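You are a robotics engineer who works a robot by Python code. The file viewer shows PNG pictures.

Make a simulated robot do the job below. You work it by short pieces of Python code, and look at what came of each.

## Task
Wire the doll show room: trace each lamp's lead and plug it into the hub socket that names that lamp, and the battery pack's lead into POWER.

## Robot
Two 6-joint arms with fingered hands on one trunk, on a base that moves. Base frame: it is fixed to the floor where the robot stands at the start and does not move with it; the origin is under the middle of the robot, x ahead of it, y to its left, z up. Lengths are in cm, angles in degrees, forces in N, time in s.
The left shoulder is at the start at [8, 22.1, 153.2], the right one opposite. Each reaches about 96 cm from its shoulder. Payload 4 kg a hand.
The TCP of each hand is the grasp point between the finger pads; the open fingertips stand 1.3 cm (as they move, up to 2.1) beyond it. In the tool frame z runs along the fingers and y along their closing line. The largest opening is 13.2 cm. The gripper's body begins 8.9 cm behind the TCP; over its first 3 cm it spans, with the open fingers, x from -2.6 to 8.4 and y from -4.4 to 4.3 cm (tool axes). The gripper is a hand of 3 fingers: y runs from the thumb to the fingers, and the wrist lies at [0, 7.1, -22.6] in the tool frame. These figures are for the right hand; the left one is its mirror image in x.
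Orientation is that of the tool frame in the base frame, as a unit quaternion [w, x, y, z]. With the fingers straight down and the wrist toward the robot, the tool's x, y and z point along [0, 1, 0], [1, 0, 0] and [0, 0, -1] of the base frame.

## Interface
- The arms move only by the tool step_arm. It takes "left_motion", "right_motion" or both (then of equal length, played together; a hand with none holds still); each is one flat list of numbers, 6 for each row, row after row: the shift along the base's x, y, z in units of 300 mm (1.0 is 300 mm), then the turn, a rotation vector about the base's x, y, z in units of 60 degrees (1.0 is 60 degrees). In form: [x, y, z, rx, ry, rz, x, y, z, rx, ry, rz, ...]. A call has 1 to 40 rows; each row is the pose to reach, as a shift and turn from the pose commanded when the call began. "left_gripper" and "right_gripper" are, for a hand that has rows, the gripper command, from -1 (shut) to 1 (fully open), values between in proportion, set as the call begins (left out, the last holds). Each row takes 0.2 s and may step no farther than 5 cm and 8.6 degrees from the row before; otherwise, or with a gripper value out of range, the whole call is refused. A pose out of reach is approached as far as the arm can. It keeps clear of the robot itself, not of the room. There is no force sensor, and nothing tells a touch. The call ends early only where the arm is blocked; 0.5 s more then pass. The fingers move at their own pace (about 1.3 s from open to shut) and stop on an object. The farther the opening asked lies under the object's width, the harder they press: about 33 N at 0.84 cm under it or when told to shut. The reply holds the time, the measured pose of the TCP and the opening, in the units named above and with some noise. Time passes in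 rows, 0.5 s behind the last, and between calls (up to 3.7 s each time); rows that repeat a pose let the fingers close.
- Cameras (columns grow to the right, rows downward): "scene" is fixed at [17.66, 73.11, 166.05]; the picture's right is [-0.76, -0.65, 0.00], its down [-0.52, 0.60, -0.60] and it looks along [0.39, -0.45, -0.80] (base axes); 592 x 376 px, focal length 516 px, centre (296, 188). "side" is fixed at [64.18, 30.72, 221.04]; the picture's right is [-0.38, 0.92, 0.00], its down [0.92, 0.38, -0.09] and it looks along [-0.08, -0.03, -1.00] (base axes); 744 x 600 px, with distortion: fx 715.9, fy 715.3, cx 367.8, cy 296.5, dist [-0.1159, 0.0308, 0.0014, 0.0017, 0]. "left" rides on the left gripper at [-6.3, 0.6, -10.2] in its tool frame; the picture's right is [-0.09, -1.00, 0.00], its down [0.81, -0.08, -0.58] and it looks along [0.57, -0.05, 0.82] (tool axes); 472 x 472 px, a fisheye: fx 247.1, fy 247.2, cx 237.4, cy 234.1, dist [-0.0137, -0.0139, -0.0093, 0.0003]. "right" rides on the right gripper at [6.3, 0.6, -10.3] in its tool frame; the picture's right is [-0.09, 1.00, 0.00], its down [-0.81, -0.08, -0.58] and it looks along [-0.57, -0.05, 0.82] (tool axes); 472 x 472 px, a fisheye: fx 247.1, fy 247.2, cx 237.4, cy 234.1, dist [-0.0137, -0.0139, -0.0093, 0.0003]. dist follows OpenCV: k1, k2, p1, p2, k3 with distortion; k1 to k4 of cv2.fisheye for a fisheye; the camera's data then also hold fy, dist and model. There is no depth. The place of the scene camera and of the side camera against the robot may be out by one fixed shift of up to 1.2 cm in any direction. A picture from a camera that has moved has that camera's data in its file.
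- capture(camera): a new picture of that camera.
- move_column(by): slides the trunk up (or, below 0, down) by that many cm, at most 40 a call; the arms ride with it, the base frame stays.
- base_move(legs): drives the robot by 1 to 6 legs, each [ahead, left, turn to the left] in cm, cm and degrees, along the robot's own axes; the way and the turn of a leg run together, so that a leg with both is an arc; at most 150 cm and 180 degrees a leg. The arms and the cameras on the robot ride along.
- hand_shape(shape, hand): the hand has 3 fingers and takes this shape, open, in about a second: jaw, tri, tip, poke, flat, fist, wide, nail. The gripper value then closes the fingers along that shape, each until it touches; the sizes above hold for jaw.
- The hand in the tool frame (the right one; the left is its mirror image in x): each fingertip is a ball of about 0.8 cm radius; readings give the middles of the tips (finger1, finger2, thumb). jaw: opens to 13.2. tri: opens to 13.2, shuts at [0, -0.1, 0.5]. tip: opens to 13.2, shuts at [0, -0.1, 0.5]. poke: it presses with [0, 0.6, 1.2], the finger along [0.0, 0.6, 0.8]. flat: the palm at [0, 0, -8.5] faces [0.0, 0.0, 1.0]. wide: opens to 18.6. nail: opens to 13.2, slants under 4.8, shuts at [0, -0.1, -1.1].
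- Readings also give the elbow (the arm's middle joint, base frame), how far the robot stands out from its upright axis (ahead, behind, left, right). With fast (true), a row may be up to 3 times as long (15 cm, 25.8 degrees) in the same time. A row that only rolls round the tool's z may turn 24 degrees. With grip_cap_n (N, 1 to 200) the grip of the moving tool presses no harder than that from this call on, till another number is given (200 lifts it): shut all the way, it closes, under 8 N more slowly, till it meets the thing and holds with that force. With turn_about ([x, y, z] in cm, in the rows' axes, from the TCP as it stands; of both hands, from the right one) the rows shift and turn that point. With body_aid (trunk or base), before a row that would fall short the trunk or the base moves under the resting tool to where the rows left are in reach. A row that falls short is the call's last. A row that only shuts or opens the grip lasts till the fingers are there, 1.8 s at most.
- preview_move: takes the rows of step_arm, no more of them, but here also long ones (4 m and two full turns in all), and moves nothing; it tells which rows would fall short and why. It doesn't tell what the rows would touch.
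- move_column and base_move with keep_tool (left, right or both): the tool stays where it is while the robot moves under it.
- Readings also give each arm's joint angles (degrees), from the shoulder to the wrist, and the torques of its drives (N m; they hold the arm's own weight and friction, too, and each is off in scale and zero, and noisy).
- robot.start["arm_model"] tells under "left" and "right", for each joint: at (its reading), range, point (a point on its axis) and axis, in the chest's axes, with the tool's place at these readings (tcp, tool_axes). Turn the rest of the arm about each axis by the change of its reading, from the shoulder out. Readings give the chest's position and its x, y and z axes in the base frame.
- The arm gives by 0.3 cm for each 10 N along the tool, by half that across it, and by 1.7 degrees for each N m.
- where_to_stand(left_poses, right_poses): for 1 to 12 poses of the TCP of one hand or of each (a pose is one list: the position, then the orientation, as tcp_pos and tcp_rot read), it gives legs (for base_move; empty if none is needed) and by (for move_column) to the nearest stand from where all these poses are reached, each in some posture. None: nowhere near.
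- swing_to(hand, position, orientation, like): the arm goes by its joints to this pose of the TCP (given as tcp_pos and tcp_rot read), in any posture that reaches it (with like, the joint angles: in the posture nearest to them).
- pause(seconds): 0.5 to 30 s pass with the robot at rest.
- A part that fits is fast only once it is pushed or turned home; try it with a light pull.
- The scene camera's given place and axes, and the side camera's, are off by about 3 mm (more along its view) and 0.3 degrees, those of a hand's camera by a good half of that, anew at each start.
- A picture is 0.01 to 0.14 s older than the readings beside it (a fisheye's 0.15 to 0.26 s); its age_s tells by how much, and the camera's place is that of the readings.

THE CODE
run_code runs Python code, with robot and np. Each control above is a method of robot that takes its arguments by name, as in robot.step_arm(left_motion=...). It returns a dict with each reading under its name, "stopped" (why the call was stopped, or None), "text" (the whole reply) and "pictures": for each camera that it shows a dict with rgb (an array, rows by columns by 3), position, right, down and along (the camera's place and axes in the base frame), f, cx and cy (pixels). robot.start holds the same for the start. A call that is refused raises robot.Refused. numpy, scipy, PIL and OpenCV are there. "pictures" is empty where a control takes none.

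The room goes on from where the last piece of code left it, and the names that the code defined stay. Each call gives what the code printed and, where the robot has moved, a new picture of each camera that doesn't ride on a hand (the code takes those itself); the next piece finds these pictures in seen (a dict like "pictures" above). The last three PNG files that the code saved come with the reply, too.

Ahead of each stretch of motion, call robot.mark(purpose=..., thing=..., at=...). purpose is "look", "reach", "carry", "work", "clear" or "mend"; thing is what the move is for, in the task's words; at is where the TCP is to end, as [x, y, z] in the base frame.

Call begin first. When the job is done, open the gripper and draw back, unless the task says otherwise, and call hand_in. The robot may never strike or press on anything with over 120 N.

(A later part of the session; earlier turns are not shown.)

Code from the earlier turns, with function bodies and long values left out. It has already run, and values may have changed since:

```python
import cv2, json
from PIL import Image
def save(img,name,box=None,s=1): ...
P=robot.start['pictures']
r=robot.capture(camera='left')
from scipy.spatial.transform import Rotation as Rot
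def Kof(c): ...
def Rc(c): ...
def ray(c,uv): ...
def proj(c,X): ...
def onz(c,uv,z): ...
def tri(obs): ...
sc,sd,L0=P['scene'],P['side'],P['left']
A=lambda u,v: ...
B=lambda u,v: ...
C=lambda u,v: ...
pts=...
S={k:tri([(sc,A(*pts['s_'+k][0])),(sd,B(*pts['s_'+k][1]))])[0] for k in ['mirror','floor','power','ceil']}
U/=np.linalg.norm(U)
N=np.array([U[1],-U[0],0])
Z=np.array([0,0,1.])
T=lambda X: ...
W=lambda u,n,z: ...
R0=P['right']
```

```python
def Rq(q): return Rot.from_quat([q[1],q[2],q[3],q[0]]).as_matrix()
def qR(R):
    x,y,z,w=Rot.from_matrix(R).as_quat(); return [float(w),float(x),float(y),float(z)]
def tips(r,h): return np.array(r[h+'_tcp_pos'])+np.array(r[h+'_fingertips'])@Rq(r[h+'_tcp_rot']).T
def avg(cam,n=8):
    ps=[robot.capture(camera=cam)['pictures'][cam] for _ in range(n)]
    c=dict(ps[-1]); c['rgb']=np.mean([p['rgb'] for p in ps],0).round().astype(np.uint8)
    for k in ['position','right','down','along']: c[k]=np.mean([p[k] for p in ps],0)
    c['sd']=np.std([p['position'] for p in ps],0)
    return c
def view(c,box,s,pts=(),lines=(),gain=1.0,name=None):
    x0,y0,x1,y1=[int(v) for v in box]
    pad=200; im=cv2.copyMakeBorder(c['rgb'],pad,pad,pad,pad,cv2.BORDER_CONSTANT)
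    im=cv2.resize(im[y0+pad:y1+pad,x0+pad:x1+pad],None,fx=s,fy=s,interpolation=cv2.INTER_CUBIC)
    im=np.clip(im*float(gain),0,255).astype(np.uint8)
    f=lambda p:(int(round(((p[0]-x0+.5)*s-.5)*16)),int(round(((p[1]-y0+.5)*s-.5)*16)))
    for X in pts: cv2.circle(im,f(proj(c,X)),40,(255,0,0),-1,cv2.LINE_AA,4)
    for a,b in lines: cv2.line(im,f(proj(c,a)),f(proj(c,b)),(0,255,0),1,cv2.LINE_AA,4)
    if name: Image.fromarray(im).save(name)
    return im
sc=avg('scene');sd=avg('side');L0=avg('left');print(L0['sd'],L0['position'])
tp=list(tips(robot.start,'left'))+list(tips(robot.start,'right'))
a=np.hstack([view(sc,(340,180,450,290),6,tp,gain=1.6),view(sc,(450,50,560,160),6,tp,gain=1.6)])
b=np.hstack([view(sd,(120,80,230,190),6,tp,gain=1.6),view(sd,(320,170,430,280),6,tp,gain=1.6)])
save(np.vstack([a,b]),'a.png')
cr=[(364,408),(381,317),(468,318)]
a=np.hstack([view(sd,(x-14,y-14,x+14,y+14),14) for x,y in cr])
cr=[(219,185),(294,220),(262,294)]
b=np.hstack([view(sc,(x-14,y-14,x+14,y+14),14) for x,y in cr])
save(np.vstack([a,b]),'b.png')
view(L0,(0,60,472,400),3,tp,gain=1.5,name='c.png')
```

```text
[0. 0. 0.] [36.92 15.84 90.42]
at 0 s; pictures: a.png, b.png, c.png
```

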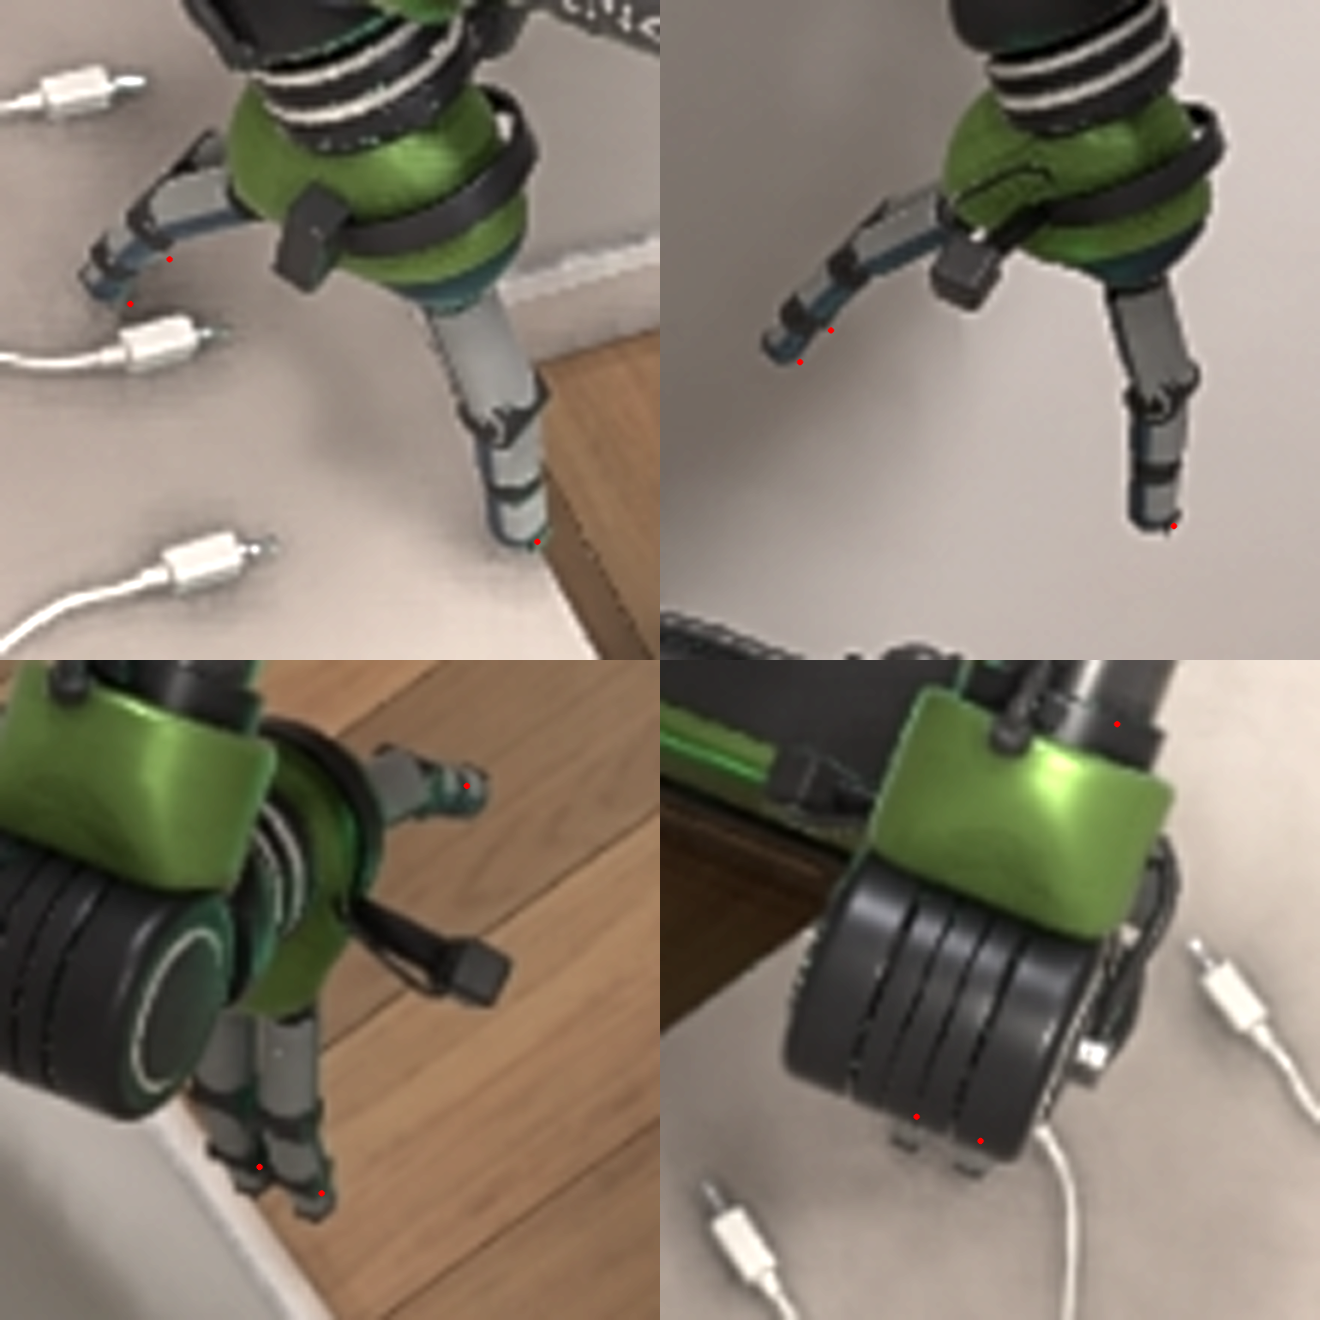

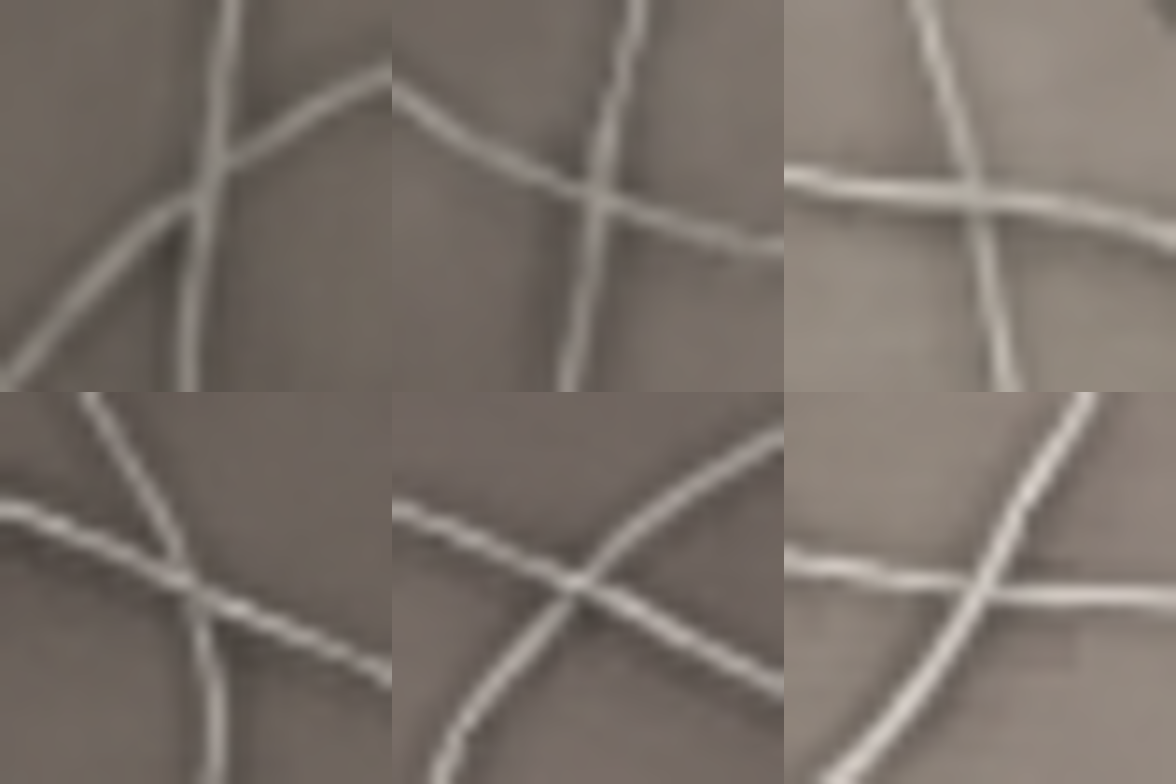

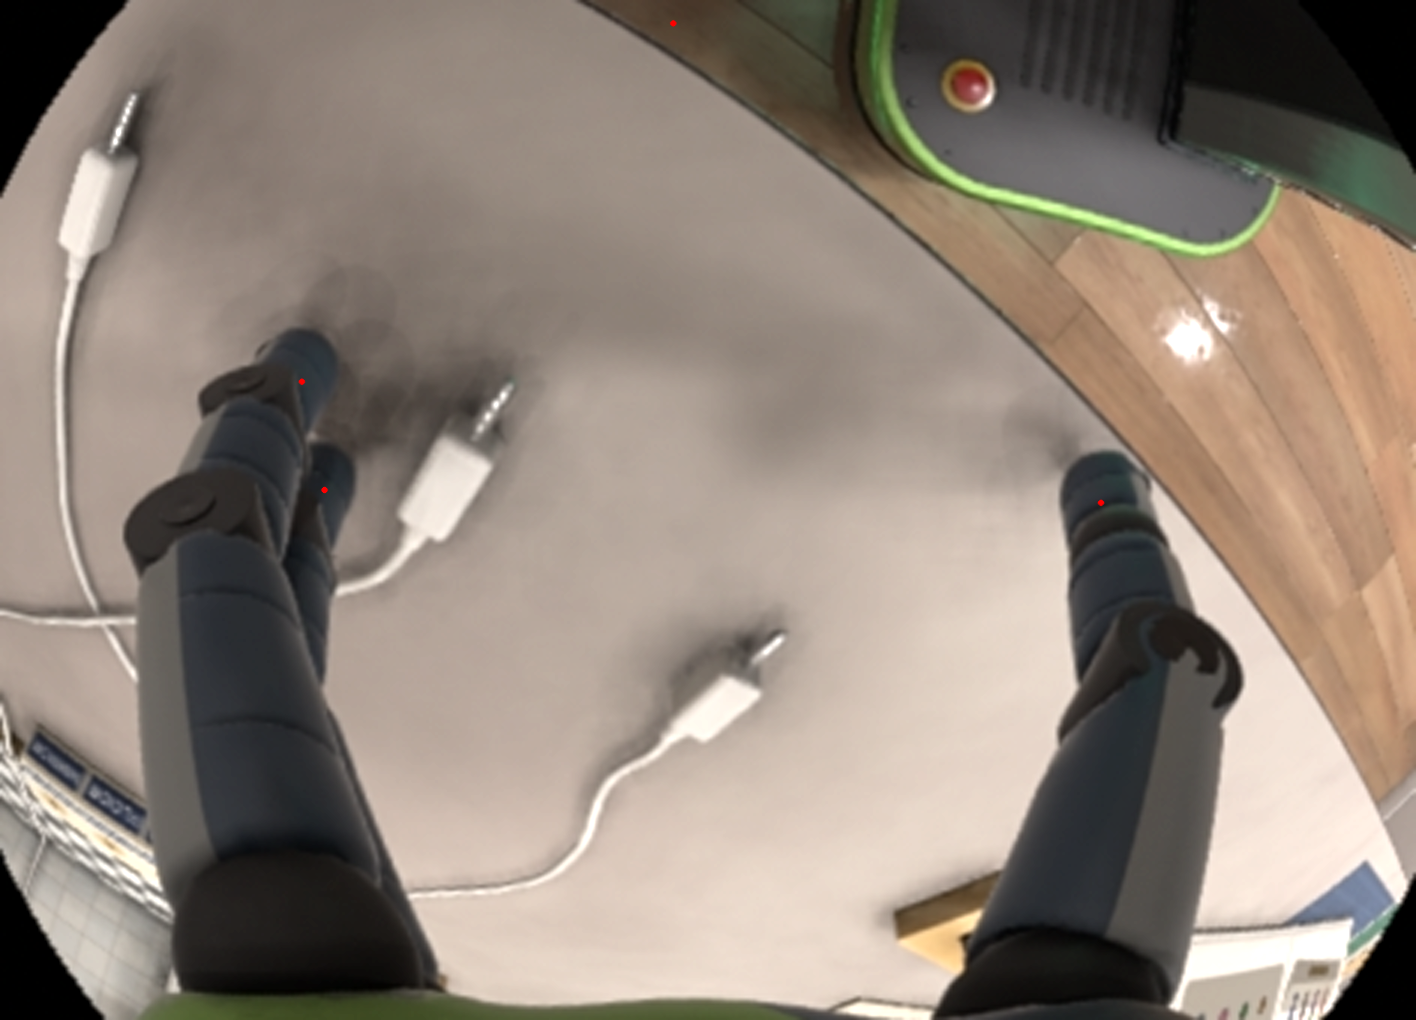

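```python
D=lambda u,v,x0=110,y0=165,s=7:(x0+(u+.5)/s-.5,y0+(v+.5)/s-.5)
for z in (78.6,79.0,79.4):
    c=[onz(L0,D(*p),z) for p in [(258,285),(380,350),(262,530),(157,467)]]
    c2=[onz(L0,D(*p),z) for p in [(918,840),(1008,885),(872,997),(783,965)]]
    print(z,[round(np.linalg.norm(c[i]-c[(i+1)%4]),2) for i in range(4)],T(np.mean(c,0)),[round(np.linalg.norm(c2[i]-c2[(i+1)%4]),2) for i in range(4)],T(np.mean(c2,0)))
print(T(onz(sd,B(509,91),79.6)))
AM=robot.start['arm_model']
def fk(h,q):
    m=AM[h];R=np.eye(3);t=np.zeros(3);ps=[];ax=[]
    for i in range(7):
        p=np.array(m['point'][i]);a=np.array(m['axis'][i])
        ps.append(R@p+t);ax.append(R@a)
        if i==2: continue
        Ri=Rot.from_rotvec(a/np.linalg.norm(a)*np.radians(q[i]-m['at'][i])).as_matrix()
        t=t+R@(p-Ri@p);R=R@Ri
    return R@np.array(m['tcp'])+t,R@np.array(m['tool_axes']).T,np.array(ps),np.array(ax)
IDX=[0,1,3,4,5,6]
def ik(h,p,R,q0,it=60):
    q=np.array(q0,float);rg=np.array(AM[h]['range'])
    for _ in range(it):
        pp,RR,ps,ax=fk(h,q)
        e=np.r_[p-pp,30*Rot.from_matrix(R@RR.T).as_rotvec()]
        if np.linalg.norm(e)<0.01:break
        J=np.array([np.r_[np.cross(ax[i],pp-ps[i]),30*ax[i]] for i in IDX]).T
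        dq=np.degrees(np.linalg.solve(J.T@J+1.0*np.eye(6),J.T@e)); dq*=min(1,20/max(abs(dq).max(),1e-9))
        q[IDX]+=dq;q=np.clip(q,rg[:,0],rg[:,1])
    return q,np.linalg.norm(e)
def Rz(a): return Rot.from_euler('z',a,degrees=True).as_matrix()
def Rax(v,a): return Rot.from_rotvec(np.array(v)/np.linalg.norm(v)*np.radians(a)).as_matrix()
def iks(h,p,R,st,q0=None):
    # st: chest u,n,z, heading
    c=W(*st[:3]);Rb=Rz(st[3]);pl=Rb.T@(p-c);Rl=Rb.T@R
    if q0 is not None: return ik(h,pl,Rl,q0)
    out=[]
    for s in ([0,20,0,70,0,-60,0],[0,20,0,70,90,-60,90],[0,20,0,70,-90,-60,-90],[0,20,0,70,90,60,90],[0,20,0,70,-90,60,-90],[0,20,0,70,0,60,0],[0,20,0,70,90,-60,-90],[0,20,0,70,-90,-60,90],[0,20,0,70,90,60,-90],[0,20,0,70,-90,60,90]):
        q,e=ik(h,pl,Rl,s)
        if e<0.05 and not any(abs(q-o).max()<2 for o in out): out.append(q)
    return out
def Rpick(th,yaw=0,flip=False):
    # plug pin along -N turned by yaw; fingers lean th toward the pin; y=+U unless flip
    y=-U if flip else U; z=-Z*np.cos(np.radians(th))-N*np.sin(np.radians(th))
    return Rz(yaw)@np.array([np.cross(y,z),y,z]).T
def Rins(th,yaw=0,flip=False): return Rpick(th-90,yaw,flip)
hd=np.degrees(np.arctan2(N[1],N[0]))
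for h,st in [('left',(0,0,153,0)),('left',(-15,10,140,20)),('left',(-20,10,135,hd)),('right',(-10,10,135,hd)),('right',(0,10,135,hd))]:
    for flip in (False,True):
        print(h,st,flip)
        for nm,p,R in [('power',W(-23,41.5,79),Rpick(20,0,flip)),('ceil',W(-51.5,53,79),Rpick(20,0,flip)),('ins',W(-28,70,83),Rins(20,0,flip))]:
            print('  ',nm,[q[IDX].round(0) for q in iks(h,p,R,st)])
```

```text
78.6 [np.float64(1.15), np.float64(2.34), np.float64(1.12), np.float64(2.25)] [-23.32  41.87  78.6 ] [np.float64(1.15), np.float64(2.34), np.float64(1.1), np.float64(2.46)] [-15.22  43.81  78.6 ]
79.0 [np.float64(1.11), np.float64(2.26), np.float64(1.08), np.float64(2.17)] [-23.33  41.56  79.  ] [np.float64(1.11), np.float64(2.26), np.float64(1.06), np.float64(2.37)] [-15.5   43.43  79.  ]
79.4 [np.float64(1.07), np.float64(2.18), np.float64(1.04), np.float64(2.1)] [-23.33  41.24  79.4 ] [np.float64(1.07), np.float64(2.18), np.float64(1.03), np.float64(2.29)] [-15.78  43.05  79.4 ]
[-15.72  43.63  79.6 ]
left (0, 0, 153, 0) False
   power [array([ 21.,  -2.,  72.,  47., -65., 116.]), array([  21.,   -2.,   72., -133.,   65.,  -64.])]
   ceil []
   ins []
left (0, 0, 153, 0) True
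   power [array([   6.,   16.,   48.,  -11., -108.,  -44.])]
   ceil []
   ins []
left (-15, 10, 140, 20) False
   power [array([  5., -23., 113.,  43., -82., 128.]), array([   5.,  -23.,  113., -137.,   82.,  -52.])]
   ceil [array([-15.,  23.,  62.,  41., -65., 140.]), array([ -15.,   23.,   62., -139.,   65.,  -40.])]
   ins [array([ -5., -15.,  91., 113.,   2.,  -9.]), array([ -5., -15.,  91., -65.,  -2., 169.])]
left (-15, 10, 140, 20) True
   power []
   ceil []
   ins [array([-21.,   2.,  74., -72., -97.,   4.])]
left (-20, 10, 135, np.float64(58.955782565233605)) False
   power [array([-30.,  -3., 104.,  44., -93., 133.]), array([ -30.,   -3.,  104., -136.,   93.,  -47.])]
   ceil []
   ins [array([-37.,   2.,  83.,  27., -11.,  75.]), array([ -37.,    2.,   83., -153.,   11., -104.])]
left (-20, 10, 135, np.float64(58.955782565233605)) True
   power []
   ceil []
   ins [array([-50.,  18.,  61., -75., -89.,  -3.])]
right (-10, 10, 135, np.float64(58.955782565233605)) False
   power []
   ceil [array([  16.,   10.,   89.,  -45., -101., -121.]), array([ 16.,  10.,  89., 135., 100.,  59.])]
   ins [array([-20.,  -7.,  92., -75., -61., -16.]), array([-20.,  -7.,  92., 105.,  61., 164.])]
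right (-10, 10, 135, np.float64(58.955782565233605)) True
   power [array([  -4.,  -10.,  111.,   45., -111.,  114.]), array([  -4.,  -10.,  111., -135.,  111.,  -66.])]
   ceil []
   ins [array([  6., -10.,  95.,  74., -48.,  21.]), array([   5.,  -10.,   95., -106.,   48., -159.])]
right (0, 10, 135, np.float64(58.955782565233605)) False
   power []
   ceil [array([  27.,   16.,   81.,  -44.,  -91., -128.]), array([ 28.,  16.,  81., 136.,  91.,  52.])]
   ins [array([ -2., -10.,  95., -73., -44., -22.]), array([ -2., -10.,  95., 107.,  44., 158.])]
right (0, 10, 135, np.float64(58.955782565233605)) True
   power []
   ceil []
   ins [array([ 23.,  -6.,  91.,  75., -64.,  15.]), array([  23.,   -6.,   91., -105.,   64., -165.])]
at 0 s; pictures: none, as the robot has not moved
```

```python
from scipy.spatial.transform import Slerp
def yawof(tip,tail):
    d=T(tip-tail); return np.degrees(np.arctan2(-d[0],-d[1]))   # turn about +z from -N
PL={}
for k,(a,b) in {'ceil':((77,563),(118,628)),'floor':((203,202),(243,266)),'mirror':((486,60),(529,118))}.items():
    print(k,'side',yawof(onz(sd,B(*a),79.3),onz(sd,B(*b),79.3)))
for k,(a,b) in {'ceil':((843,337),(778,350)),'floor':((1132,503),(1065,516)),'mirror':((1207,774),(1138,793)),'power':((1180,650),(1115,663))}.items():
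    print(k,'scene',yawof(onz(sc,A(*a),79.3),onz(sc,A(*b),79.3)))
print('power L0',yawof(onz(L0,D(319,317),79),onz(L0,D(210,498),79)),'mirror',yawof(onz(L0,D(963,862),79),onz(L0,D(828,981),79)))
```

```text
ceil side -3.768565626327485
floor side -4.449255770030477
mirror side -0.5521033216646569
ceil scene -3.078271683305903
floor scene -4.772237906874788
mirror scene -1.48010518308766
power scene -5.174660358900491
power L0 -1.331656635414724 mirror 0.3658199832083728
at 0 s; pictures: none, as the robot has not moved
```

```python
PP={'power':W(-23.3,41.6,79.3),'floor':W(-33.8,40.7,79.3),'mirror':W(-15.5,43.5,79.3),'ceil':W(-51.5,53,79.3)}
SH=np.array([-0.4,-0.15,-0.75])
S0={k:S[k]+SH for k in S}
def interp(p0,R0,p1,R1,n):
    sl=Slerp([0,1],Rot.from_matrix([R0,R1]))
    return [(p0+(p1-p0)*t,sl(t).as_matrix()) for t in np.linspace(0,1,n+1)[1:]]
def evalstand(st,th=6,yaw=0,verbose=False):
    worst=1e9;m6=1e9;trav=0
    for k in PP:
        p0,R0=PP[k],Rpick(th);p1,R1=S0[k]+Z*2,Rins(th,yaw)
        q,e=iks('left',p0,R0,st,[0,10,0,80,45,-80,125])
        if e>.05: return None
        qs=[q]
        for p,R in [(p0+Z*7,R0)]+interp(p0+Z*7,R0,p1+Z*4,R1,6)+[(p1,R1)]:
            q,e=iks('left',p,R,st,q)
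            if e>.05: return None
            qs.append(q)
        qs=np.array(qs);rg=np.array(AM['left']['range'])
        worst=min(worst,np.minimum(qs-rg[:,0],rg[:,1]-qs)[:,IDX].min());m6=min(m6,abs(qs[:,5]).min());trav+=abs(np.diff(qs,axis=0)).max(1).sum()
        if verbose: print(k);print(qs[:,IDX].round(0))
    return worst,m6,trav
import time;t=time.time();res=[]
for u0,h in [(-2,10),(-5,20),(-10,30),(-15,40),(-20,59),(-25,59),(-20,30),(-25,40)]:
  for n0 in (0,10):
    for z in (153,140,128,118):
        r=evalstand((u0,n0,z,h))
        if r: print((u0,n0,z,h),np.array(r))
print(time.time()-t)
```

```text
(-20, 0, 128, 59) [  3.02   4.59 770.02]
(-20, 10, 140, 59) [ 20.68   9.58 575.79]
(-25, 10, 140, 59) [ 10.86   9.91 707.04]
(-20, 0, 140, 30) [  3.83  10.75 808.59]
(-25, 0, 140, 40) [  3.72  14.29 835.12]
(-25, 10, 140, 40) [ 10.5    8.53 690.35]
10.933620691299438
at 0 s; pictures: none, as the robot has not moved
```

```python
print(evalstand((-20,10,140,59),verbose=True))
t=time.time();res=[]
for u0,h in [(-8,20),(-14,30),(-20,30),(-20,45),(-20,59),(-25,59),(-25,75)]:
  for n0 in (6,14):
    for z in (148,140,133,126):
      for yaw in (0,-20,20):
        r=evalstand((u0,n0,z,h),6,yaw)
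        if r and r[0]>5: print((u0,n0,z,h),yaw,np.array(r))
print(time.time()-t)
```

```text
power
[[-35. -10. 105.  36. -77. 124.]
 [-35.  -9. 116.  35. -86. 131.]
 [-37.  -9. 116.  27. -76. 125.]
 [-39. -10. 114.  20. -63. 118.]
 [-41. -10. 109.  14. -47. 111.]
 [-41.  -9. 101.  10. -29. 104.]
 [-39.  -5.  88.  15. -10.  89.]
 [-37.   3.  69. -14.  13. 108.]
 [-37.   7.  57.  -9.  21. 102.]]
floor
[[-49.   0.  95.  31. -69. 136.]
 [-49.   1. 106.  30. -79. 142.]
 [-49.  -0. 107.  20. -71. 136.]
 [-50.  -2. 106.  12. -60. 129.]
 [-50.  -3. 102.   4. -46. 124.]
 [-48.  -3.  95.  -4. -29. 119.]
 [-45.   0.  83. -19. -10. 123.]
 [-41.   7.  65.   5.  13.  90.]
 [-41.  11.  52.   3.  22.  91.]]
mirror
[[-21. -13. 107.  39. -85. 113.]
 [-21. -12. 118.  39. -94. 120.]
 [-27. -12. 118.  32. -80. 116.]
 [-34. -11. 115.  24. -65. 112.]
 [-39.  -9. 108.  15. -48. 110.]
 [-43.  -6.  98.   6. -29. 109.]
 [-45.   1.  82. -16. -10. 121.]
 [-45.  12.  59.  18.  16.  77.]
 [-45.  17.  44.  11.  25.  84.]]
ceil
[[-51.  42.  32.  37. -50. 125.]
 [-51.  37.  53.  31. -64. 136.]
 [-51.  26.  71.  21. -62. 133.]
 [-50.  17.  82.  13. -55. 128.]
 [-48.   9.  88.   6. -44. 121.]
 [-45.   3.  89.   3. -28. 112.]
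 [-39.  -1.  84.  14. -10.  89.]
 [-32.  -0.  74. -35.  14. 127.]
 [-32.   3.  63. -23.  21. 115.]]
(np.float64(20.67676805234511), np.float64(9.575448498672564), np.float64(575.791405119937))
(-8, 6, 140, 20) -20 [ 18.52  14.5  806.76]
(-8, 6, 133, 20) -20 [ 10.77  15.97 717.14]
(-8, 14, 148, 20) -20 [ 11.02   7.19 574.96]
(-8, 14, 140, 20) -20 [  6.65   6.31 710.11]
(-14, 6, 140, 30) -20 [ 21.6   20.49 754.84]
(-14, 6, 133, 30) -20 [ 11.86  21.83 678.61]
(-14, 14, 140, 30) -20 [ 12.34   9.73 845.  ]
(-20, 6, 148, 30) -20 [ 26.4   25.32 788.21]
(-20, 6, 140, 30) -20 [ 16.18  29.32 694.65]
(-20, 6, 133, 30) -20 [  6.5   30.2  639.68]
(-20, 14, 148, 30) -20 [ 17.48  13.06 834.68]
(-20, 14, 140, 30) -20 [ 12.13  18.08 760.42]
(-20, 6, 140, 45) 0 [ 14.12   9.6  647.54]
(-20, 6, 140, 45) -20 [ 18.51  27.72 715.11]
(-20, 6, 133, 45) -20 [  8.95  28.44 645.63]
(-20, 14, 148, 45) -20 [ 15.06  16.24 855.05]
(-20, 14, 140, 45) -20 [ 17.3   18.96 758.07]
(-20, 14, 133, 45) -20 [  7.09  20.87 688.11]
(-20, 6, 133, 59) 0 [  9.76   2.88 753.53]
(-20, 6, 133, 59) -20 [  9.76  29.13 656.17]
(-20, 14, 140, 59) -20 [ 23.29  21.65 751.53]
(-20, 14, 133, 59) -20 [ 13.34  22.8  673.39]
(-25, 6, 140, 59) -20 [ 13.78  34.78 692.37]
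(-25, 14, 148, 59) -20 [ 21.11  25.22 815.3 ]
(-25, 14, 140, 59) -20 [ 17.21  28.61 701.07]
(-25, 14, 133, 59) -20 [  7.55  29.41 640.99]
(-25, 6, 133, 75) 0 [  5.8    8.57 812.37]
(-25, 6, 133, 75) -20 [  5.8   36.96 641.2 ]
(-25, 14, 140, 75) 0 [ 10.01   9.92 725.03]
(-25, 14, 140, 75) -20 [ 15.65  32.   701.37]
(-25, 14, 133, 75) 0 [  6.45   1.46 812.74]
(-25, 14, 133, 75) -20 [  6.45  32.39 630.63]
33.61345958709717
at 0 s; pictures: none, as the robot has not moved
```

```python
R0=avg('right',4)
view(R0,(260,0,400,90),8,gain=2.0,name='a.png')
print([T(onz(R0,p,0)) for p in [(305,28),(312,32),(320,28)]])
# base outline from the side camera
for z in (20,30): print(z,[onz(sd,p,z) for p in [(261,130),(275,168),(340,198),(310,28),(440,125)]])
for z in (30,): print('col',[onz(sd,p,z) for p in [(322,72),(390,96)]])
for st,yaw in [((-18,12,138,59),-15),((-20,12,138,55),-15),((-18,10,138,50),-15),((-16,10,138,45),-15),((-20,12,136,59),-10),((-20,8,136,50),-10)]:
    print(st,yaw,evalstand(st,6,yaw))
evalstand((-18,10,138,50),6,-15,True)
for q in ([0,-25,0,50,0,-60,0],[0,-30,0,65,0,-75,0],[0,-40,0,80,0,-80,0],[0,-45,0,95,0,-90,0]):
    p,R,ps,ax=fk('right',q);print(q,p,ps[3],ps[5],R[:,2])
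```

```text
[array([-50.41,  37.4 ,   0.  ]), array([-53.28,  37.38,   0.  ]), array([-54.95,  40.92,   0.  ])]
20 [array([ 14.93, -23.34,  20.  ]), array([ 23.83, -14.99,  20.  ]), array([24.86,  5.8 , 20.  ]), array([-19.5 , -22.62,  20.  ]), array([-6.27, 24.18, 20.  ])]
30 [array([ 17.38, -20.65,  30.  ]), array([ 25.84, -12.72,  30.  ]), array([26.82,  7.04, 30.  ]), array([-15.34, -19.97,  30.  ]), array([-2.77, 24.5 , 30.  ])]
col [array([ -4.5 , -11.63,  30.  ]), array([-5.21,  8.59, 30.  ])]
(-18, 12, 138, 59) -15 (np.float64(21.134122305590083), np.float64(17.158878567014217), np.float64(791.6002515993114))
(-20, 12, 138, 55) -15 (np.float64(19.518724535252687), np.float64(17.932666579316994), np.float64(763.4870495910474))
(-18, 10, 138, 50) -15 (np.float64(20.57754307095901), np.float64(17.081575393106533), np.float64(778.269885503856))
(-16, 10, 138, 45) -15 (np.float64(20.41672942468888), np.float64(14.65590576794005), np.float64(808.2852084734373))
(-20, 12, 136, 59) -10 (np.float64(16.344732982296634), np.float64(10.229664571107413), np.float64(806.710018081603))
(-20, 8, 136, 50) -10 (np.float64(14.393410048784162), np.float64(12.122800286521592), np.float64(774.7721034346325))
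power
[[-31. -13. 111.  34. -76. 130.]
 [-31. -12. 122.  33. -86. 137.]
 [-31. -13. 122.  28. -77. 127.]
 [-32. -14. 120.  24. -64. 115.]
 [-31. -15. 116.  24. -50. 102.]
 [-29. -14. 108.  32. -34.  82.]
 [-26. -10.  97.  60. -23.  42.]
 [-22.  -3.  80. 107. -25. -17.]
 [-22.  -1.  70. 120. -28. -32.]]
floor
[[-44.  -2. 101.  29. -70. 142.]
 [-44.  -1. 111.  27. -80. 148.]
 [-44.  -3. 113.  20. -72. 138.]
 [-43.  -6. 113.  15. -61. 127.]
 [-41.  -8. 109.  14. -47. 115.]
 [-38.  -8. 103.  19. -31.  96.]
 [-33.  -6.  93.  48. -17.  55.]
 [-27.  -0.  77. 112. -21. -21.]
 [-27.   2.  67. 128. -25. -38.]]
mirror
[[-15. -17. 114.  38. -85. 117.]
 [-15. -16. 125.  38. -94. 125.]
 [-21. -16. 125.  33. -81. 118.]
 [-26. -15. 121.  28. -67. 110.]
 [-29. -14. 115.  25. -50. 100.]
 [-32. -11. 106.  28. -34.  86.]
 [-32.  -6.  92.  49. -18.  54.]
 [-31.   3.  73. 120. -17. -29.]
 [-31.   6.  62. 138. -22. -47.]]
ceil
[[-45.  35.  48.  32. -56. 134.]
 [-45.  33.  63.  29. -67. 142.]
 [-44.  23.  79.  21. -65. 135.]
 [-42.  13.  90.  17. -58. 125.]
 [-39.   4.  97.  16. -47. 112.]
 [-34.  -3.  98.  25. -33.  90.]
 [-26.  -7.  93.  58. -23.  44.]
 [-16.  -6.  84. 102. -31. -13.]
 [-16.  -4.  74. 113. -33. -26.]]
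[0, -25, 0, 50, 0, -60, 0] [  1.43 -22.09 -91.27] [ -4.6  -22.09 -35.58] [  6.47 -22.09 -68.17] [ 0.09  0.   -1.  ]
[0, -30, 0, 65, 0, -75, 0] [  1.87 -22.09 -87.11] [ -7.66 -22.09 -34.37] [  8.9  -22.09 -64.54] [ 0.  0. -1.]
[0, -40, 0, 80, 0, -80, 0] [ -1.31 -22.09 -82.36] [-13.4  -22.09 -31.18] [  5.73 -22.09 -59.78] [ 0.  0. -1.]
[0, -45, 0, 95, 0, -90, 0] [  0.73 -22.09 -76.64] [-16.04 -22.09 -29.21] [  7.77 -22.09 -54.07] [ 0.  0. -1.]
at 0 s; pictures: a.png
```

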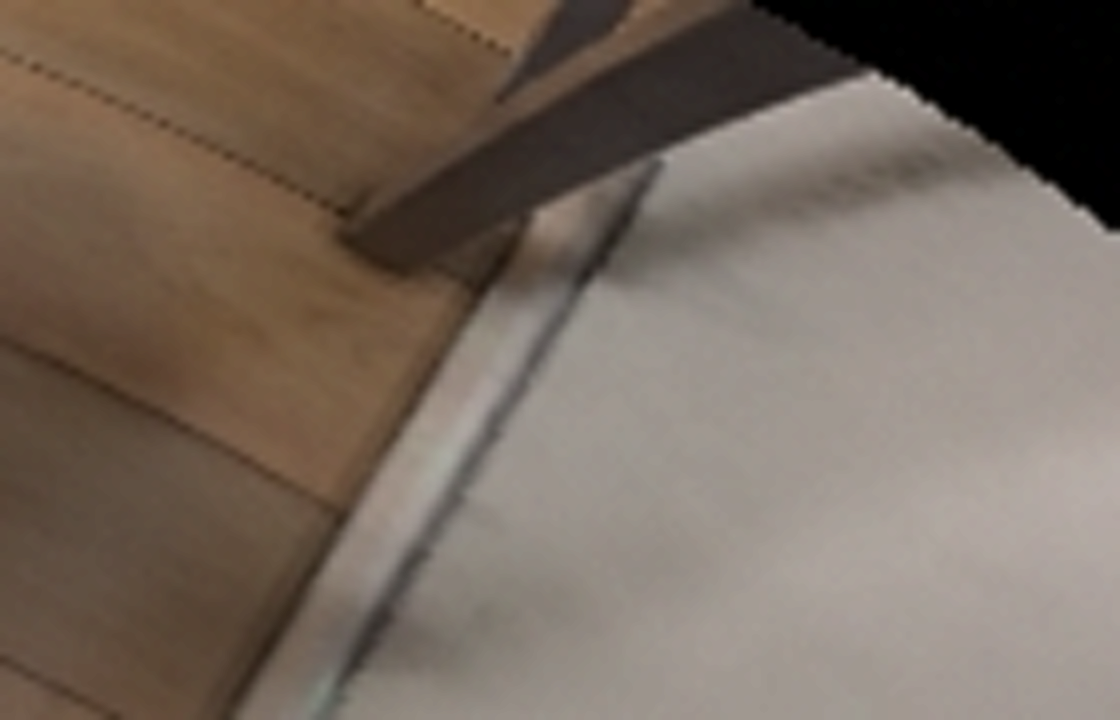

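```python
ST=(-21,7.5,137,45)
print(evalstand(ST,6,-13))
def rows_of(path,p0,R0):
    out=[]
    for p,R in path: out+=list((p-p0)/30)+list(Rot.from_matrix(R@R0.T).as_rotvec(degrees=True)/60)
    return [float(v) for v in out]
def steps(path,p0,R0):
    ps=[(p0,R0)]+list(path)
    return max(np.linalg.norm(b[0]-a[0]) for a,b in zip(ps,ps[1:])),max(np.degrees(Rot.from_matrix(b[1]@a[1].T).magnitude()) for a,b in zip(ps,ps[1:]))
ease=lambda t:t*t*(3-2*t)
ease2=lambda t:0.5*t+0.5*ease(t)
Rd=np.array([[0,1,0],[1,0,0],[0,0,-1.]])
qs=AM['left']['at']
qe,e=iks('left',PP['power']+Z*8+N*1,Rpick(5,-2),ST,[0,10,0,80,45,-80,125]);print(qe,e)
ch0=np.array([0.18,0,153.2])
pL0=np.array([36.3,22.1,80.2]);pR0=np.array([36.3,-22.1,80.2])
pe,Re,_,_=fk('left',qe);pe=pe+ch0;print(pe)
n=24;pathL=[];pathR=[];q=qs
for t in np.linspace(0,1,n+1)[1:]:
    s=ease2(t)
    p=pL0+(pe-pL0)*np.array([s**1.3,s**1.5,s]);
    R=Slerp([0,1],Rot.from_matrix([Rd,Re]))(s).as_matrix()
    qj=np.array(qs)+(qe-np.array(qs))*s
    pj,Rj,_,_=fk('left',qj);pj=pj+ch0
    q,e=ik('left',p-ch0,R,q)
    tp=pj+np.array(robot.start['left_fingertips'])@Rj.T
    print(round(t,2),q[IDX].round(0),round(e,2),'| joint path',pj,tp[:,2].min().round(2))
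    pathL.append((pj,Rj));pathR.append((pR0+np.array([-26,0,-5])*s,Rd))
print(steps(pathL,pL0,Rd))
print(robot.preview_move(left_motion=rows_of(pathL,pL0,Rd),right_motion=rows_of(pathR,pR0,Rd))['text'])
```

```text
(np.float64(14.140036653164032), np.float64(18.19248456929716), np.float64(729.5455364681956))
[-17.35 -12.32   0.   125.82  36.53 -94.03 130.26] 0.0020180919138394564
[ 34.8    6.23 103.5 ]
0.04 [   0.   -1.   76.    1. -115.    2.] 0.2 | joint path [36.85 22.01 80.61] 80.04
0.08 [   1.   -1.   77.    3. -115.    5.] 1.01 | joint path [37.49 21.91 81.04] 80.25
0.12 [   1.   -2.   79.    5. -115.    8.] 1.88 | joint path [38.18 21.77 81.58] 80.54
0.17 [   1.   -2.   81.    8. -115.   13.] 2.74 | joint path [38.88 21.6  82.23] 80.92
0.21 [   1.   -3.   84.   11. -115.   17.] 3.55 | joint path [39.56 21.38 82.99] 81.4
0.25 [   1.   -3.   86.   14. -115.   23.] 4.22 | joint path [40.19 21.11 83.85] 81.97
0.29 [   1.   -4.   88.   17. -115.   29.] 4.71 | joint path [40.75 20.77 84.81] 82.66
0.33 [   1.   -4.   91.   21. -115.   35.] 4.94 | joint path [41.2  20.36 85.85] 83.46
0.38 [   1.   -5.   94.   25. -115.   42.] 4.88 | joint path [41.53 19.87 86.95] 84.36
0.42 [   1.   -6.   96.   28. -115.   49.] 4.5 | joint path [41.72 19.29 88.11] 85.37
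0.46 [   0.   -7.   99.   32. -115.   56.] 3.81 | joint path [41.78 18.62 89.3 ] 86.48
0.5 [  -1.   -8.  102.   35. -115.   63.] 2.83 | joint path [41.69 17.86 90.51] 87.68
0.54 [  -1.   -8.  104.   37. -115.   70.] 1.62 | joint path [41.46 17.01 91.73] 88.95
0.58 [  -2.   -9.  107.   39. -115.   77.] 0.22 | joint path [41.11 16.07 92.95] 90.29
0.62 [  -4.  -10.  110.   41. -113.   84.] 0.0 | joint path [40.65 15.07 94.16] 91.67
0.67 [  -5.  -10.  112.   42. -110.   90.] 0.0 | joint path [40.09 14.   95.37] 93.1
0.71 [  -6.  -11.  115.   43. -108.   97.] 0.0 | joint path [39.46 12.9  96.55] 94.54
0.75 [  -8.  -12.  117.   43. -105.  103.] 0.0 | joint path [38.77 11.79 97.72] 95.97
0.79 [ -10.  -12.  119.   42. -103.  108.] 0.0 | joint path [38.05 10.68 98.85] 97.38
0.83 [ -11.  -12.  121.   41. -100.  114.] 0.0 | joint path [37.33  9.62 99.94] 98.74
0.88 [-13. -12. 122.  40. -98. 119.] 0.0 | joint path [ 36.62   8.62 100.97] 100.02
0.92 [-15. -12. 124.  39. -97. 123.] 0.0 | joint path [ 35.94   7.71 101.92] 101.2
0.96 [-16. -12. 125.  38. -95. 127.] 0.0 | joint path [ 35.33   6.9  102.77] 102.24
1.0 [-17. -12. 126.  37. -94. 130.] 0.0 | joint path [ 34.8    6.23 103.5 ] 102.89
(np.float64(1.7511897203458746), np.float64(5.777194748084274))
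every row is in reach
left fingertips at the last pose, as now bent (base frame): [[34.4, 13.7, 102.9], [32.0, 13.2, 103.1], [36.3, -1.1, 103.1]]
right fingertips at the last pose, as now bent (base frame): [[17.7, -20.9, 74.7], [17.7, -23.3, 74.7], [2.8, -22.1, 74.8]]
at 0 s; pictures: scene, side
```

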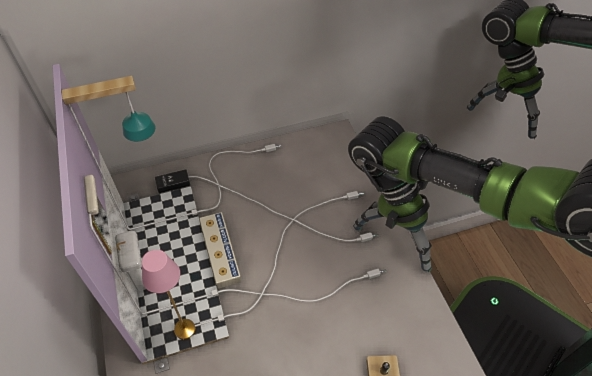

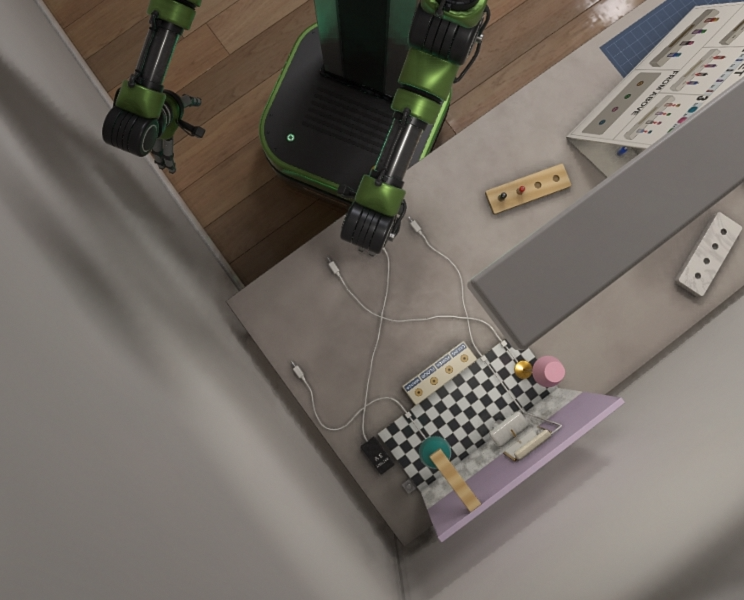

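```python
def show(r,keys=('time','stopped','left_tcp_pos','left_tcp_rot','left_grip_width','left_shape','left_fingertips','left_joint angles','left_joint torques','chest position','robot x, y, heading')):
    for k in keys: print(k,r.get(k))
tgt=PP['power']+Z*8+N*1
robot.mark(purpose='reach',thing="battery pack's plug",at=[float(v) for v in tgt])
r=robot.step_arm(left_motion=rows_of(pathL,pL0,Rd),right_motion=rows_of(pathR,pR0,Rd));show(r)
assert r['stopped'] is None
th=np.radians(45);V=np.array([[np.sin(th)/th,-(1-np.cos(th))/th],[(1-np.cos(th))/th,np.sin(th)/th]])
leg=np.linalg.solve(V,W(ST[0],ST[1],0)[:2]);print(leg)
r=robot.base_move(legs=[[float(leg[0]),float(leg[1]),45]]);print(r['text'])
print(T(np.array(r['left_tcp_pos'])),T(np.array(r['right_tcp_pos'])),T(np.array(r['chest position'])))
```

```text
time 5.4
stopped None
left_tcp_pos [34.83, 6.09, 103.49]
left_tcp_rot [-0.041, -0.105, 0.994, -0.004]
left_grip_width 13.19
left_shape jaw
left_fingertips [[-1.13, 7.42, 0.51], [1.15, 7.36, 0.49], [-0.03, -7.49, 0.37]]
left_joint angles [-17.6, -12.5, 0.0, 126.0, 36.3, -93.7, 130.2]
left_joint torques [-1.05, 3.95, 0.05, 6.68, 0.5, 0.42, 0.1]
chest position [0.14, 0.03, 153.14]
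robot x, y, heading [-0.13, 0.24, -0.1]
[ 19.   -12.76]
time: 8.1
left_tcp_pos: [41.81, 24.93, 103.58]
left_tcp_rot: [-0.036, -0.477, 0.878, -0.022]
left_grip_width: 13.19
left_shape: jaw
left_fingertips: [[-1.13, 7.42, 0.51], [1.15, 7.36, 0.49], [-0.03, -7.49, 0.37]]
left_joint angles: [-17.4, -12.4, 0.0, 126.0, 36.4, -93.9, 130.2]
left_joint torques: [-0.33, 4.8, 0.06, 6.46, 0.45, 0.37, 0.01]
left_elbow: [7.88, 14.91, 115.9]
right_tcp_pos: [44.65, -12.7, 75.18]
right_tcp_rot: [0.001, 0.382, 0.924, 0.0]
right_grip_width: 13.17
right_shape: jaw
right_fingertips: [[1.21, 7.45, 0.5], [-1.18, 7.41, 0.5], [-0.09, -7.56, 0.37]]
right_joint angles: [0.3, -32.9, 0.0, 89.7, -0.2, -96.8, -0.2]
right_joint torques: [-0.39, -3.98, -0.4, 4.17, 0.04, -0.44, 0.08]
right_elbow: [30.57, -26.39, 119.69]
trunk travel left (down, up): [-78.5, 5.5]
robot x, y, heading: [21.68, -4.09, 45.1]
stands out: [44.5, 29.0, 31.2, 29.2]
chest position: [21.63, -4.31, 153.16]
chest axes: [[0.7056, 0.7086, 0.0006], [-0.7086, 0.7056, -0.0007], [-0.0009, 0.0001, 1.0]]
[-22.97  42.92 103.58] [-44.8   12.15  75.18] [-20.75   7.46 153.16]
at 8 s; pictures: scene, side
```

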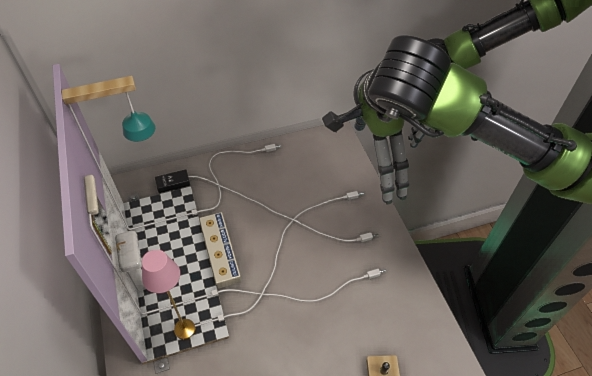

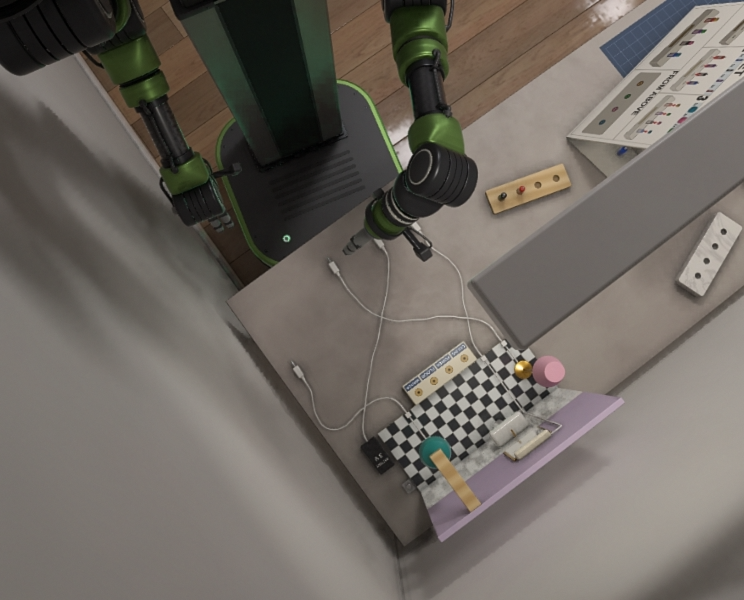

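```python
LOG=[]
def snap(r,n=6):
    c=avg('left',n);c['r']={k:v for k,v in r.items() if k not in('pictures','text')};LOG.append(c);return c
L1=snap(r);sc1=avg('scene');sd1=avg('side')
r=robot.move_column(by=-16);show(r)
r=robot.hand_shape(shape='tip',hand='left');show(r)
L2=snap(r)
view(L1,(0,0,472,472),2,gain=1.3,name='a.png');view(L2,(0,0,472,472),2,gain=1.3,name='b.png')
```

```text
time 10.7
stopped None
left_tcp_pos [42.18, 24.83, 87.66]
left_tcp_rot [-0.038, -0.477, 0.878, -0.02]
left_grip_width 13.19
left_shape jaw
left_fingertips [[-1.13, 7.42, 0.51], [1.15, 7.36, 0.49], [-0.03, -7.49, 0.37]]
left_joint angles [-17.4, -12.4, 0.0, 125.8, 36.4, -93.7, 130.1]
left_joint torques [-0.41, 3.84, 0.08, 6.22, 0.43, 0.44, -0.02]
chest position [21.85, -4.36, 137.38]
robot x, y, heading [21.69, -4.09, 45.1]
time 11.6
stopped None
left_tcp_pos [42.18, 24.83, 87.61]
left_tcp_rot [-0.038, -0.477, 0.878, -0.02]
left_grip_width 13.19
left_shape tip
left_fingertips [[-1.13, 7.42, 0.51], [1.15, 7.36, 0.49], [-0.03, -7.49, 0.37]]
left_joint angles [-17.4, -12.4, 0.0, 125.7, 36.4, -93.6, 130.1]
left_joint torques [-0.44, 4.38, 0.1, 6.57, 0.44, 0.39, 0.03]
chest position [21.86, -4.36, 137.38]
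robot x, y, heading [21.69, -4.09, 45.1]
at 12 s; pictures: scene, side, a.png, b.png
```

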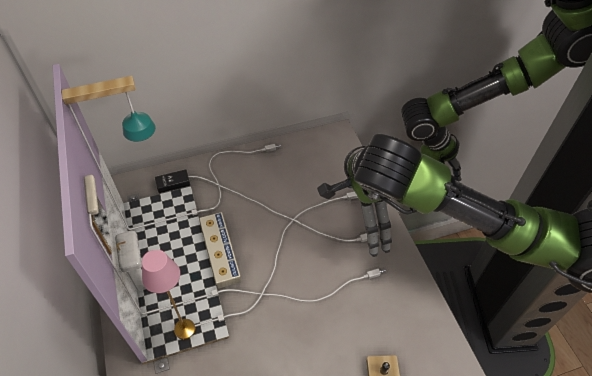

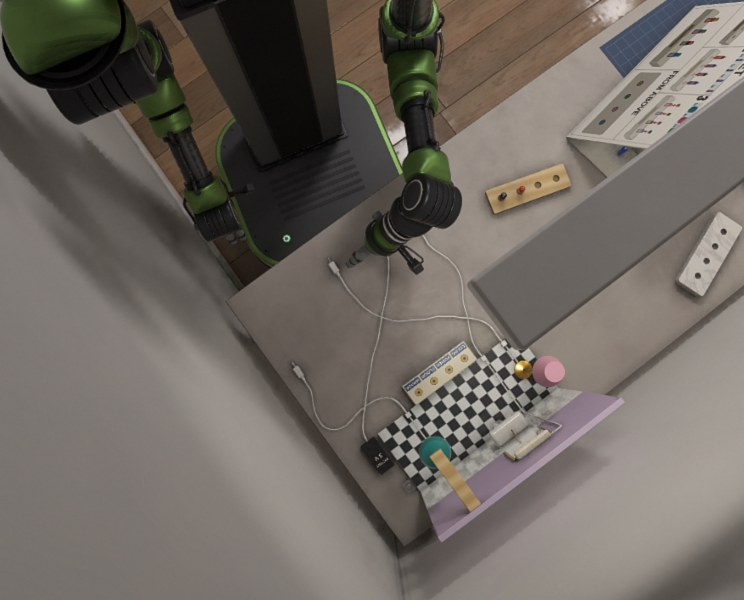

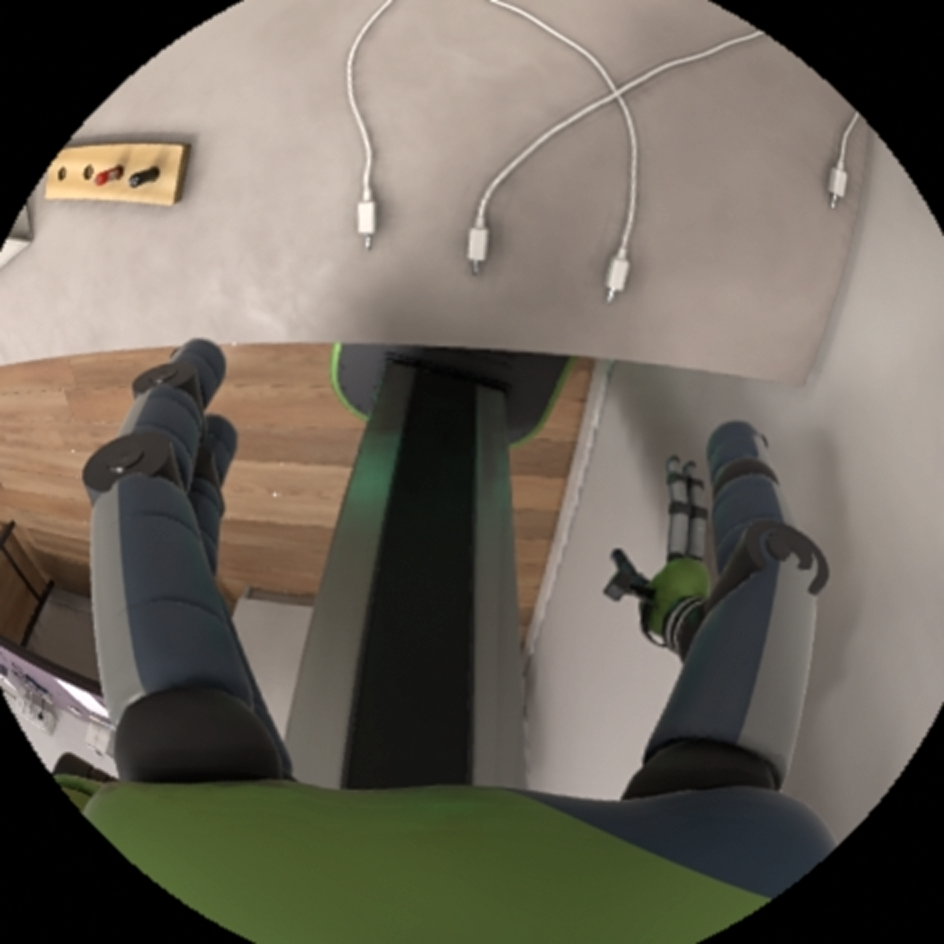

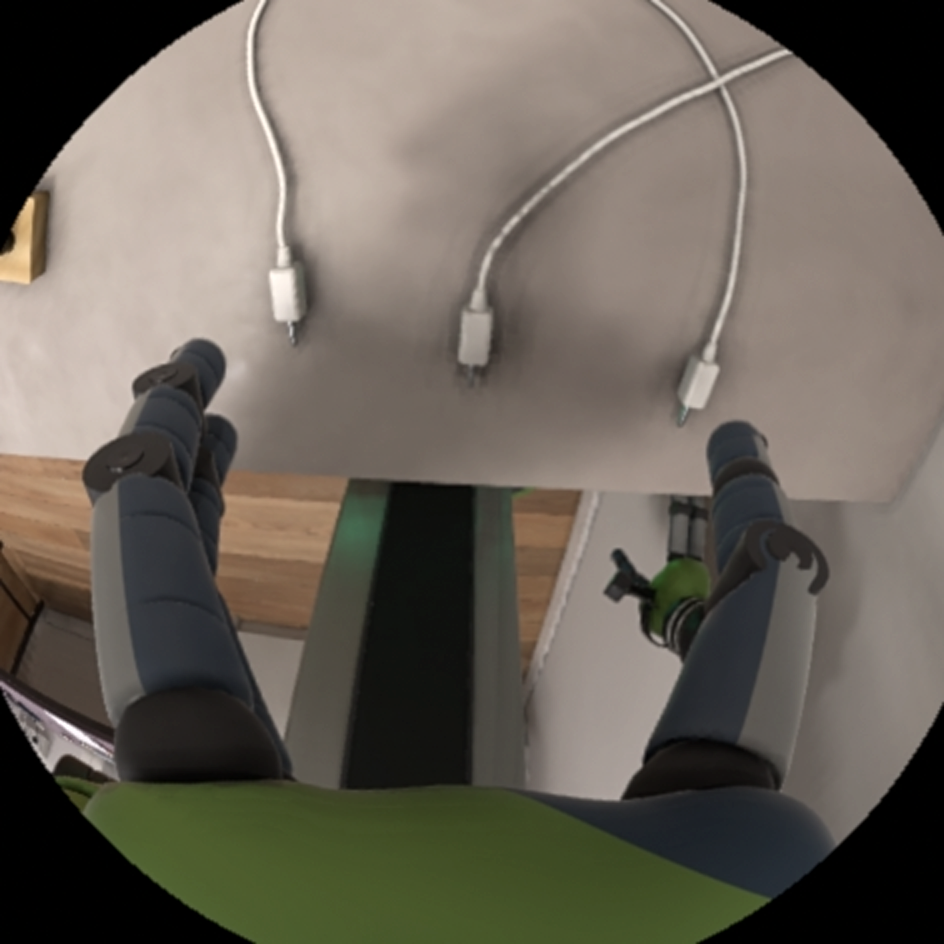

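```python
for c in (L0,L1,L2): print(c['position'],c['along'])
for c in (L1,L2):
    r_=c['r'];Rt=Rq(r_['left_tcp_rot']);print('cam in tool',Rt.T@(c['position']-np.array(r_['left_tcp_pos'])),Rc(c)@Rt)
a=np.hstack([view(L2,(x-20,y-35,x+20,y+35),10,gain=1.2) for x,y in [(143,148),(238,168),(349,191)]])
b=np.hstack([view(L1,(x-15,y-25,x+15,y+25),10,gain=1.2) for x,y in [(183,109),(239,122),(309,137),(418,91)]])
save(a,'a.png');save(b,'b.png')
```

```text
[36.92 15.84 90.42] [-0.05  0.57 -0.82]
[ 45.33  31.24 113.25] [-0.3  -0.57 -0.77]
[45.43 31.2  97.21] [-0.3  -0.57 -0.77]
cam in tool [ -6.37   0.44 -10.24] [[-0.09 -1.    0.  ]
 [ 0.81 -0.08 -0.57]
 [ 0.57 -0.05  0.82]]
cam in tool [ -6.26   0.75 -10.17] [[-0.09 -1.   -0.  ]
 [ 0.82 -0.08 -0.57]
 [ 0.57 -0.06  0.82]]
at 12 s; pictures: a.png, b.png
```

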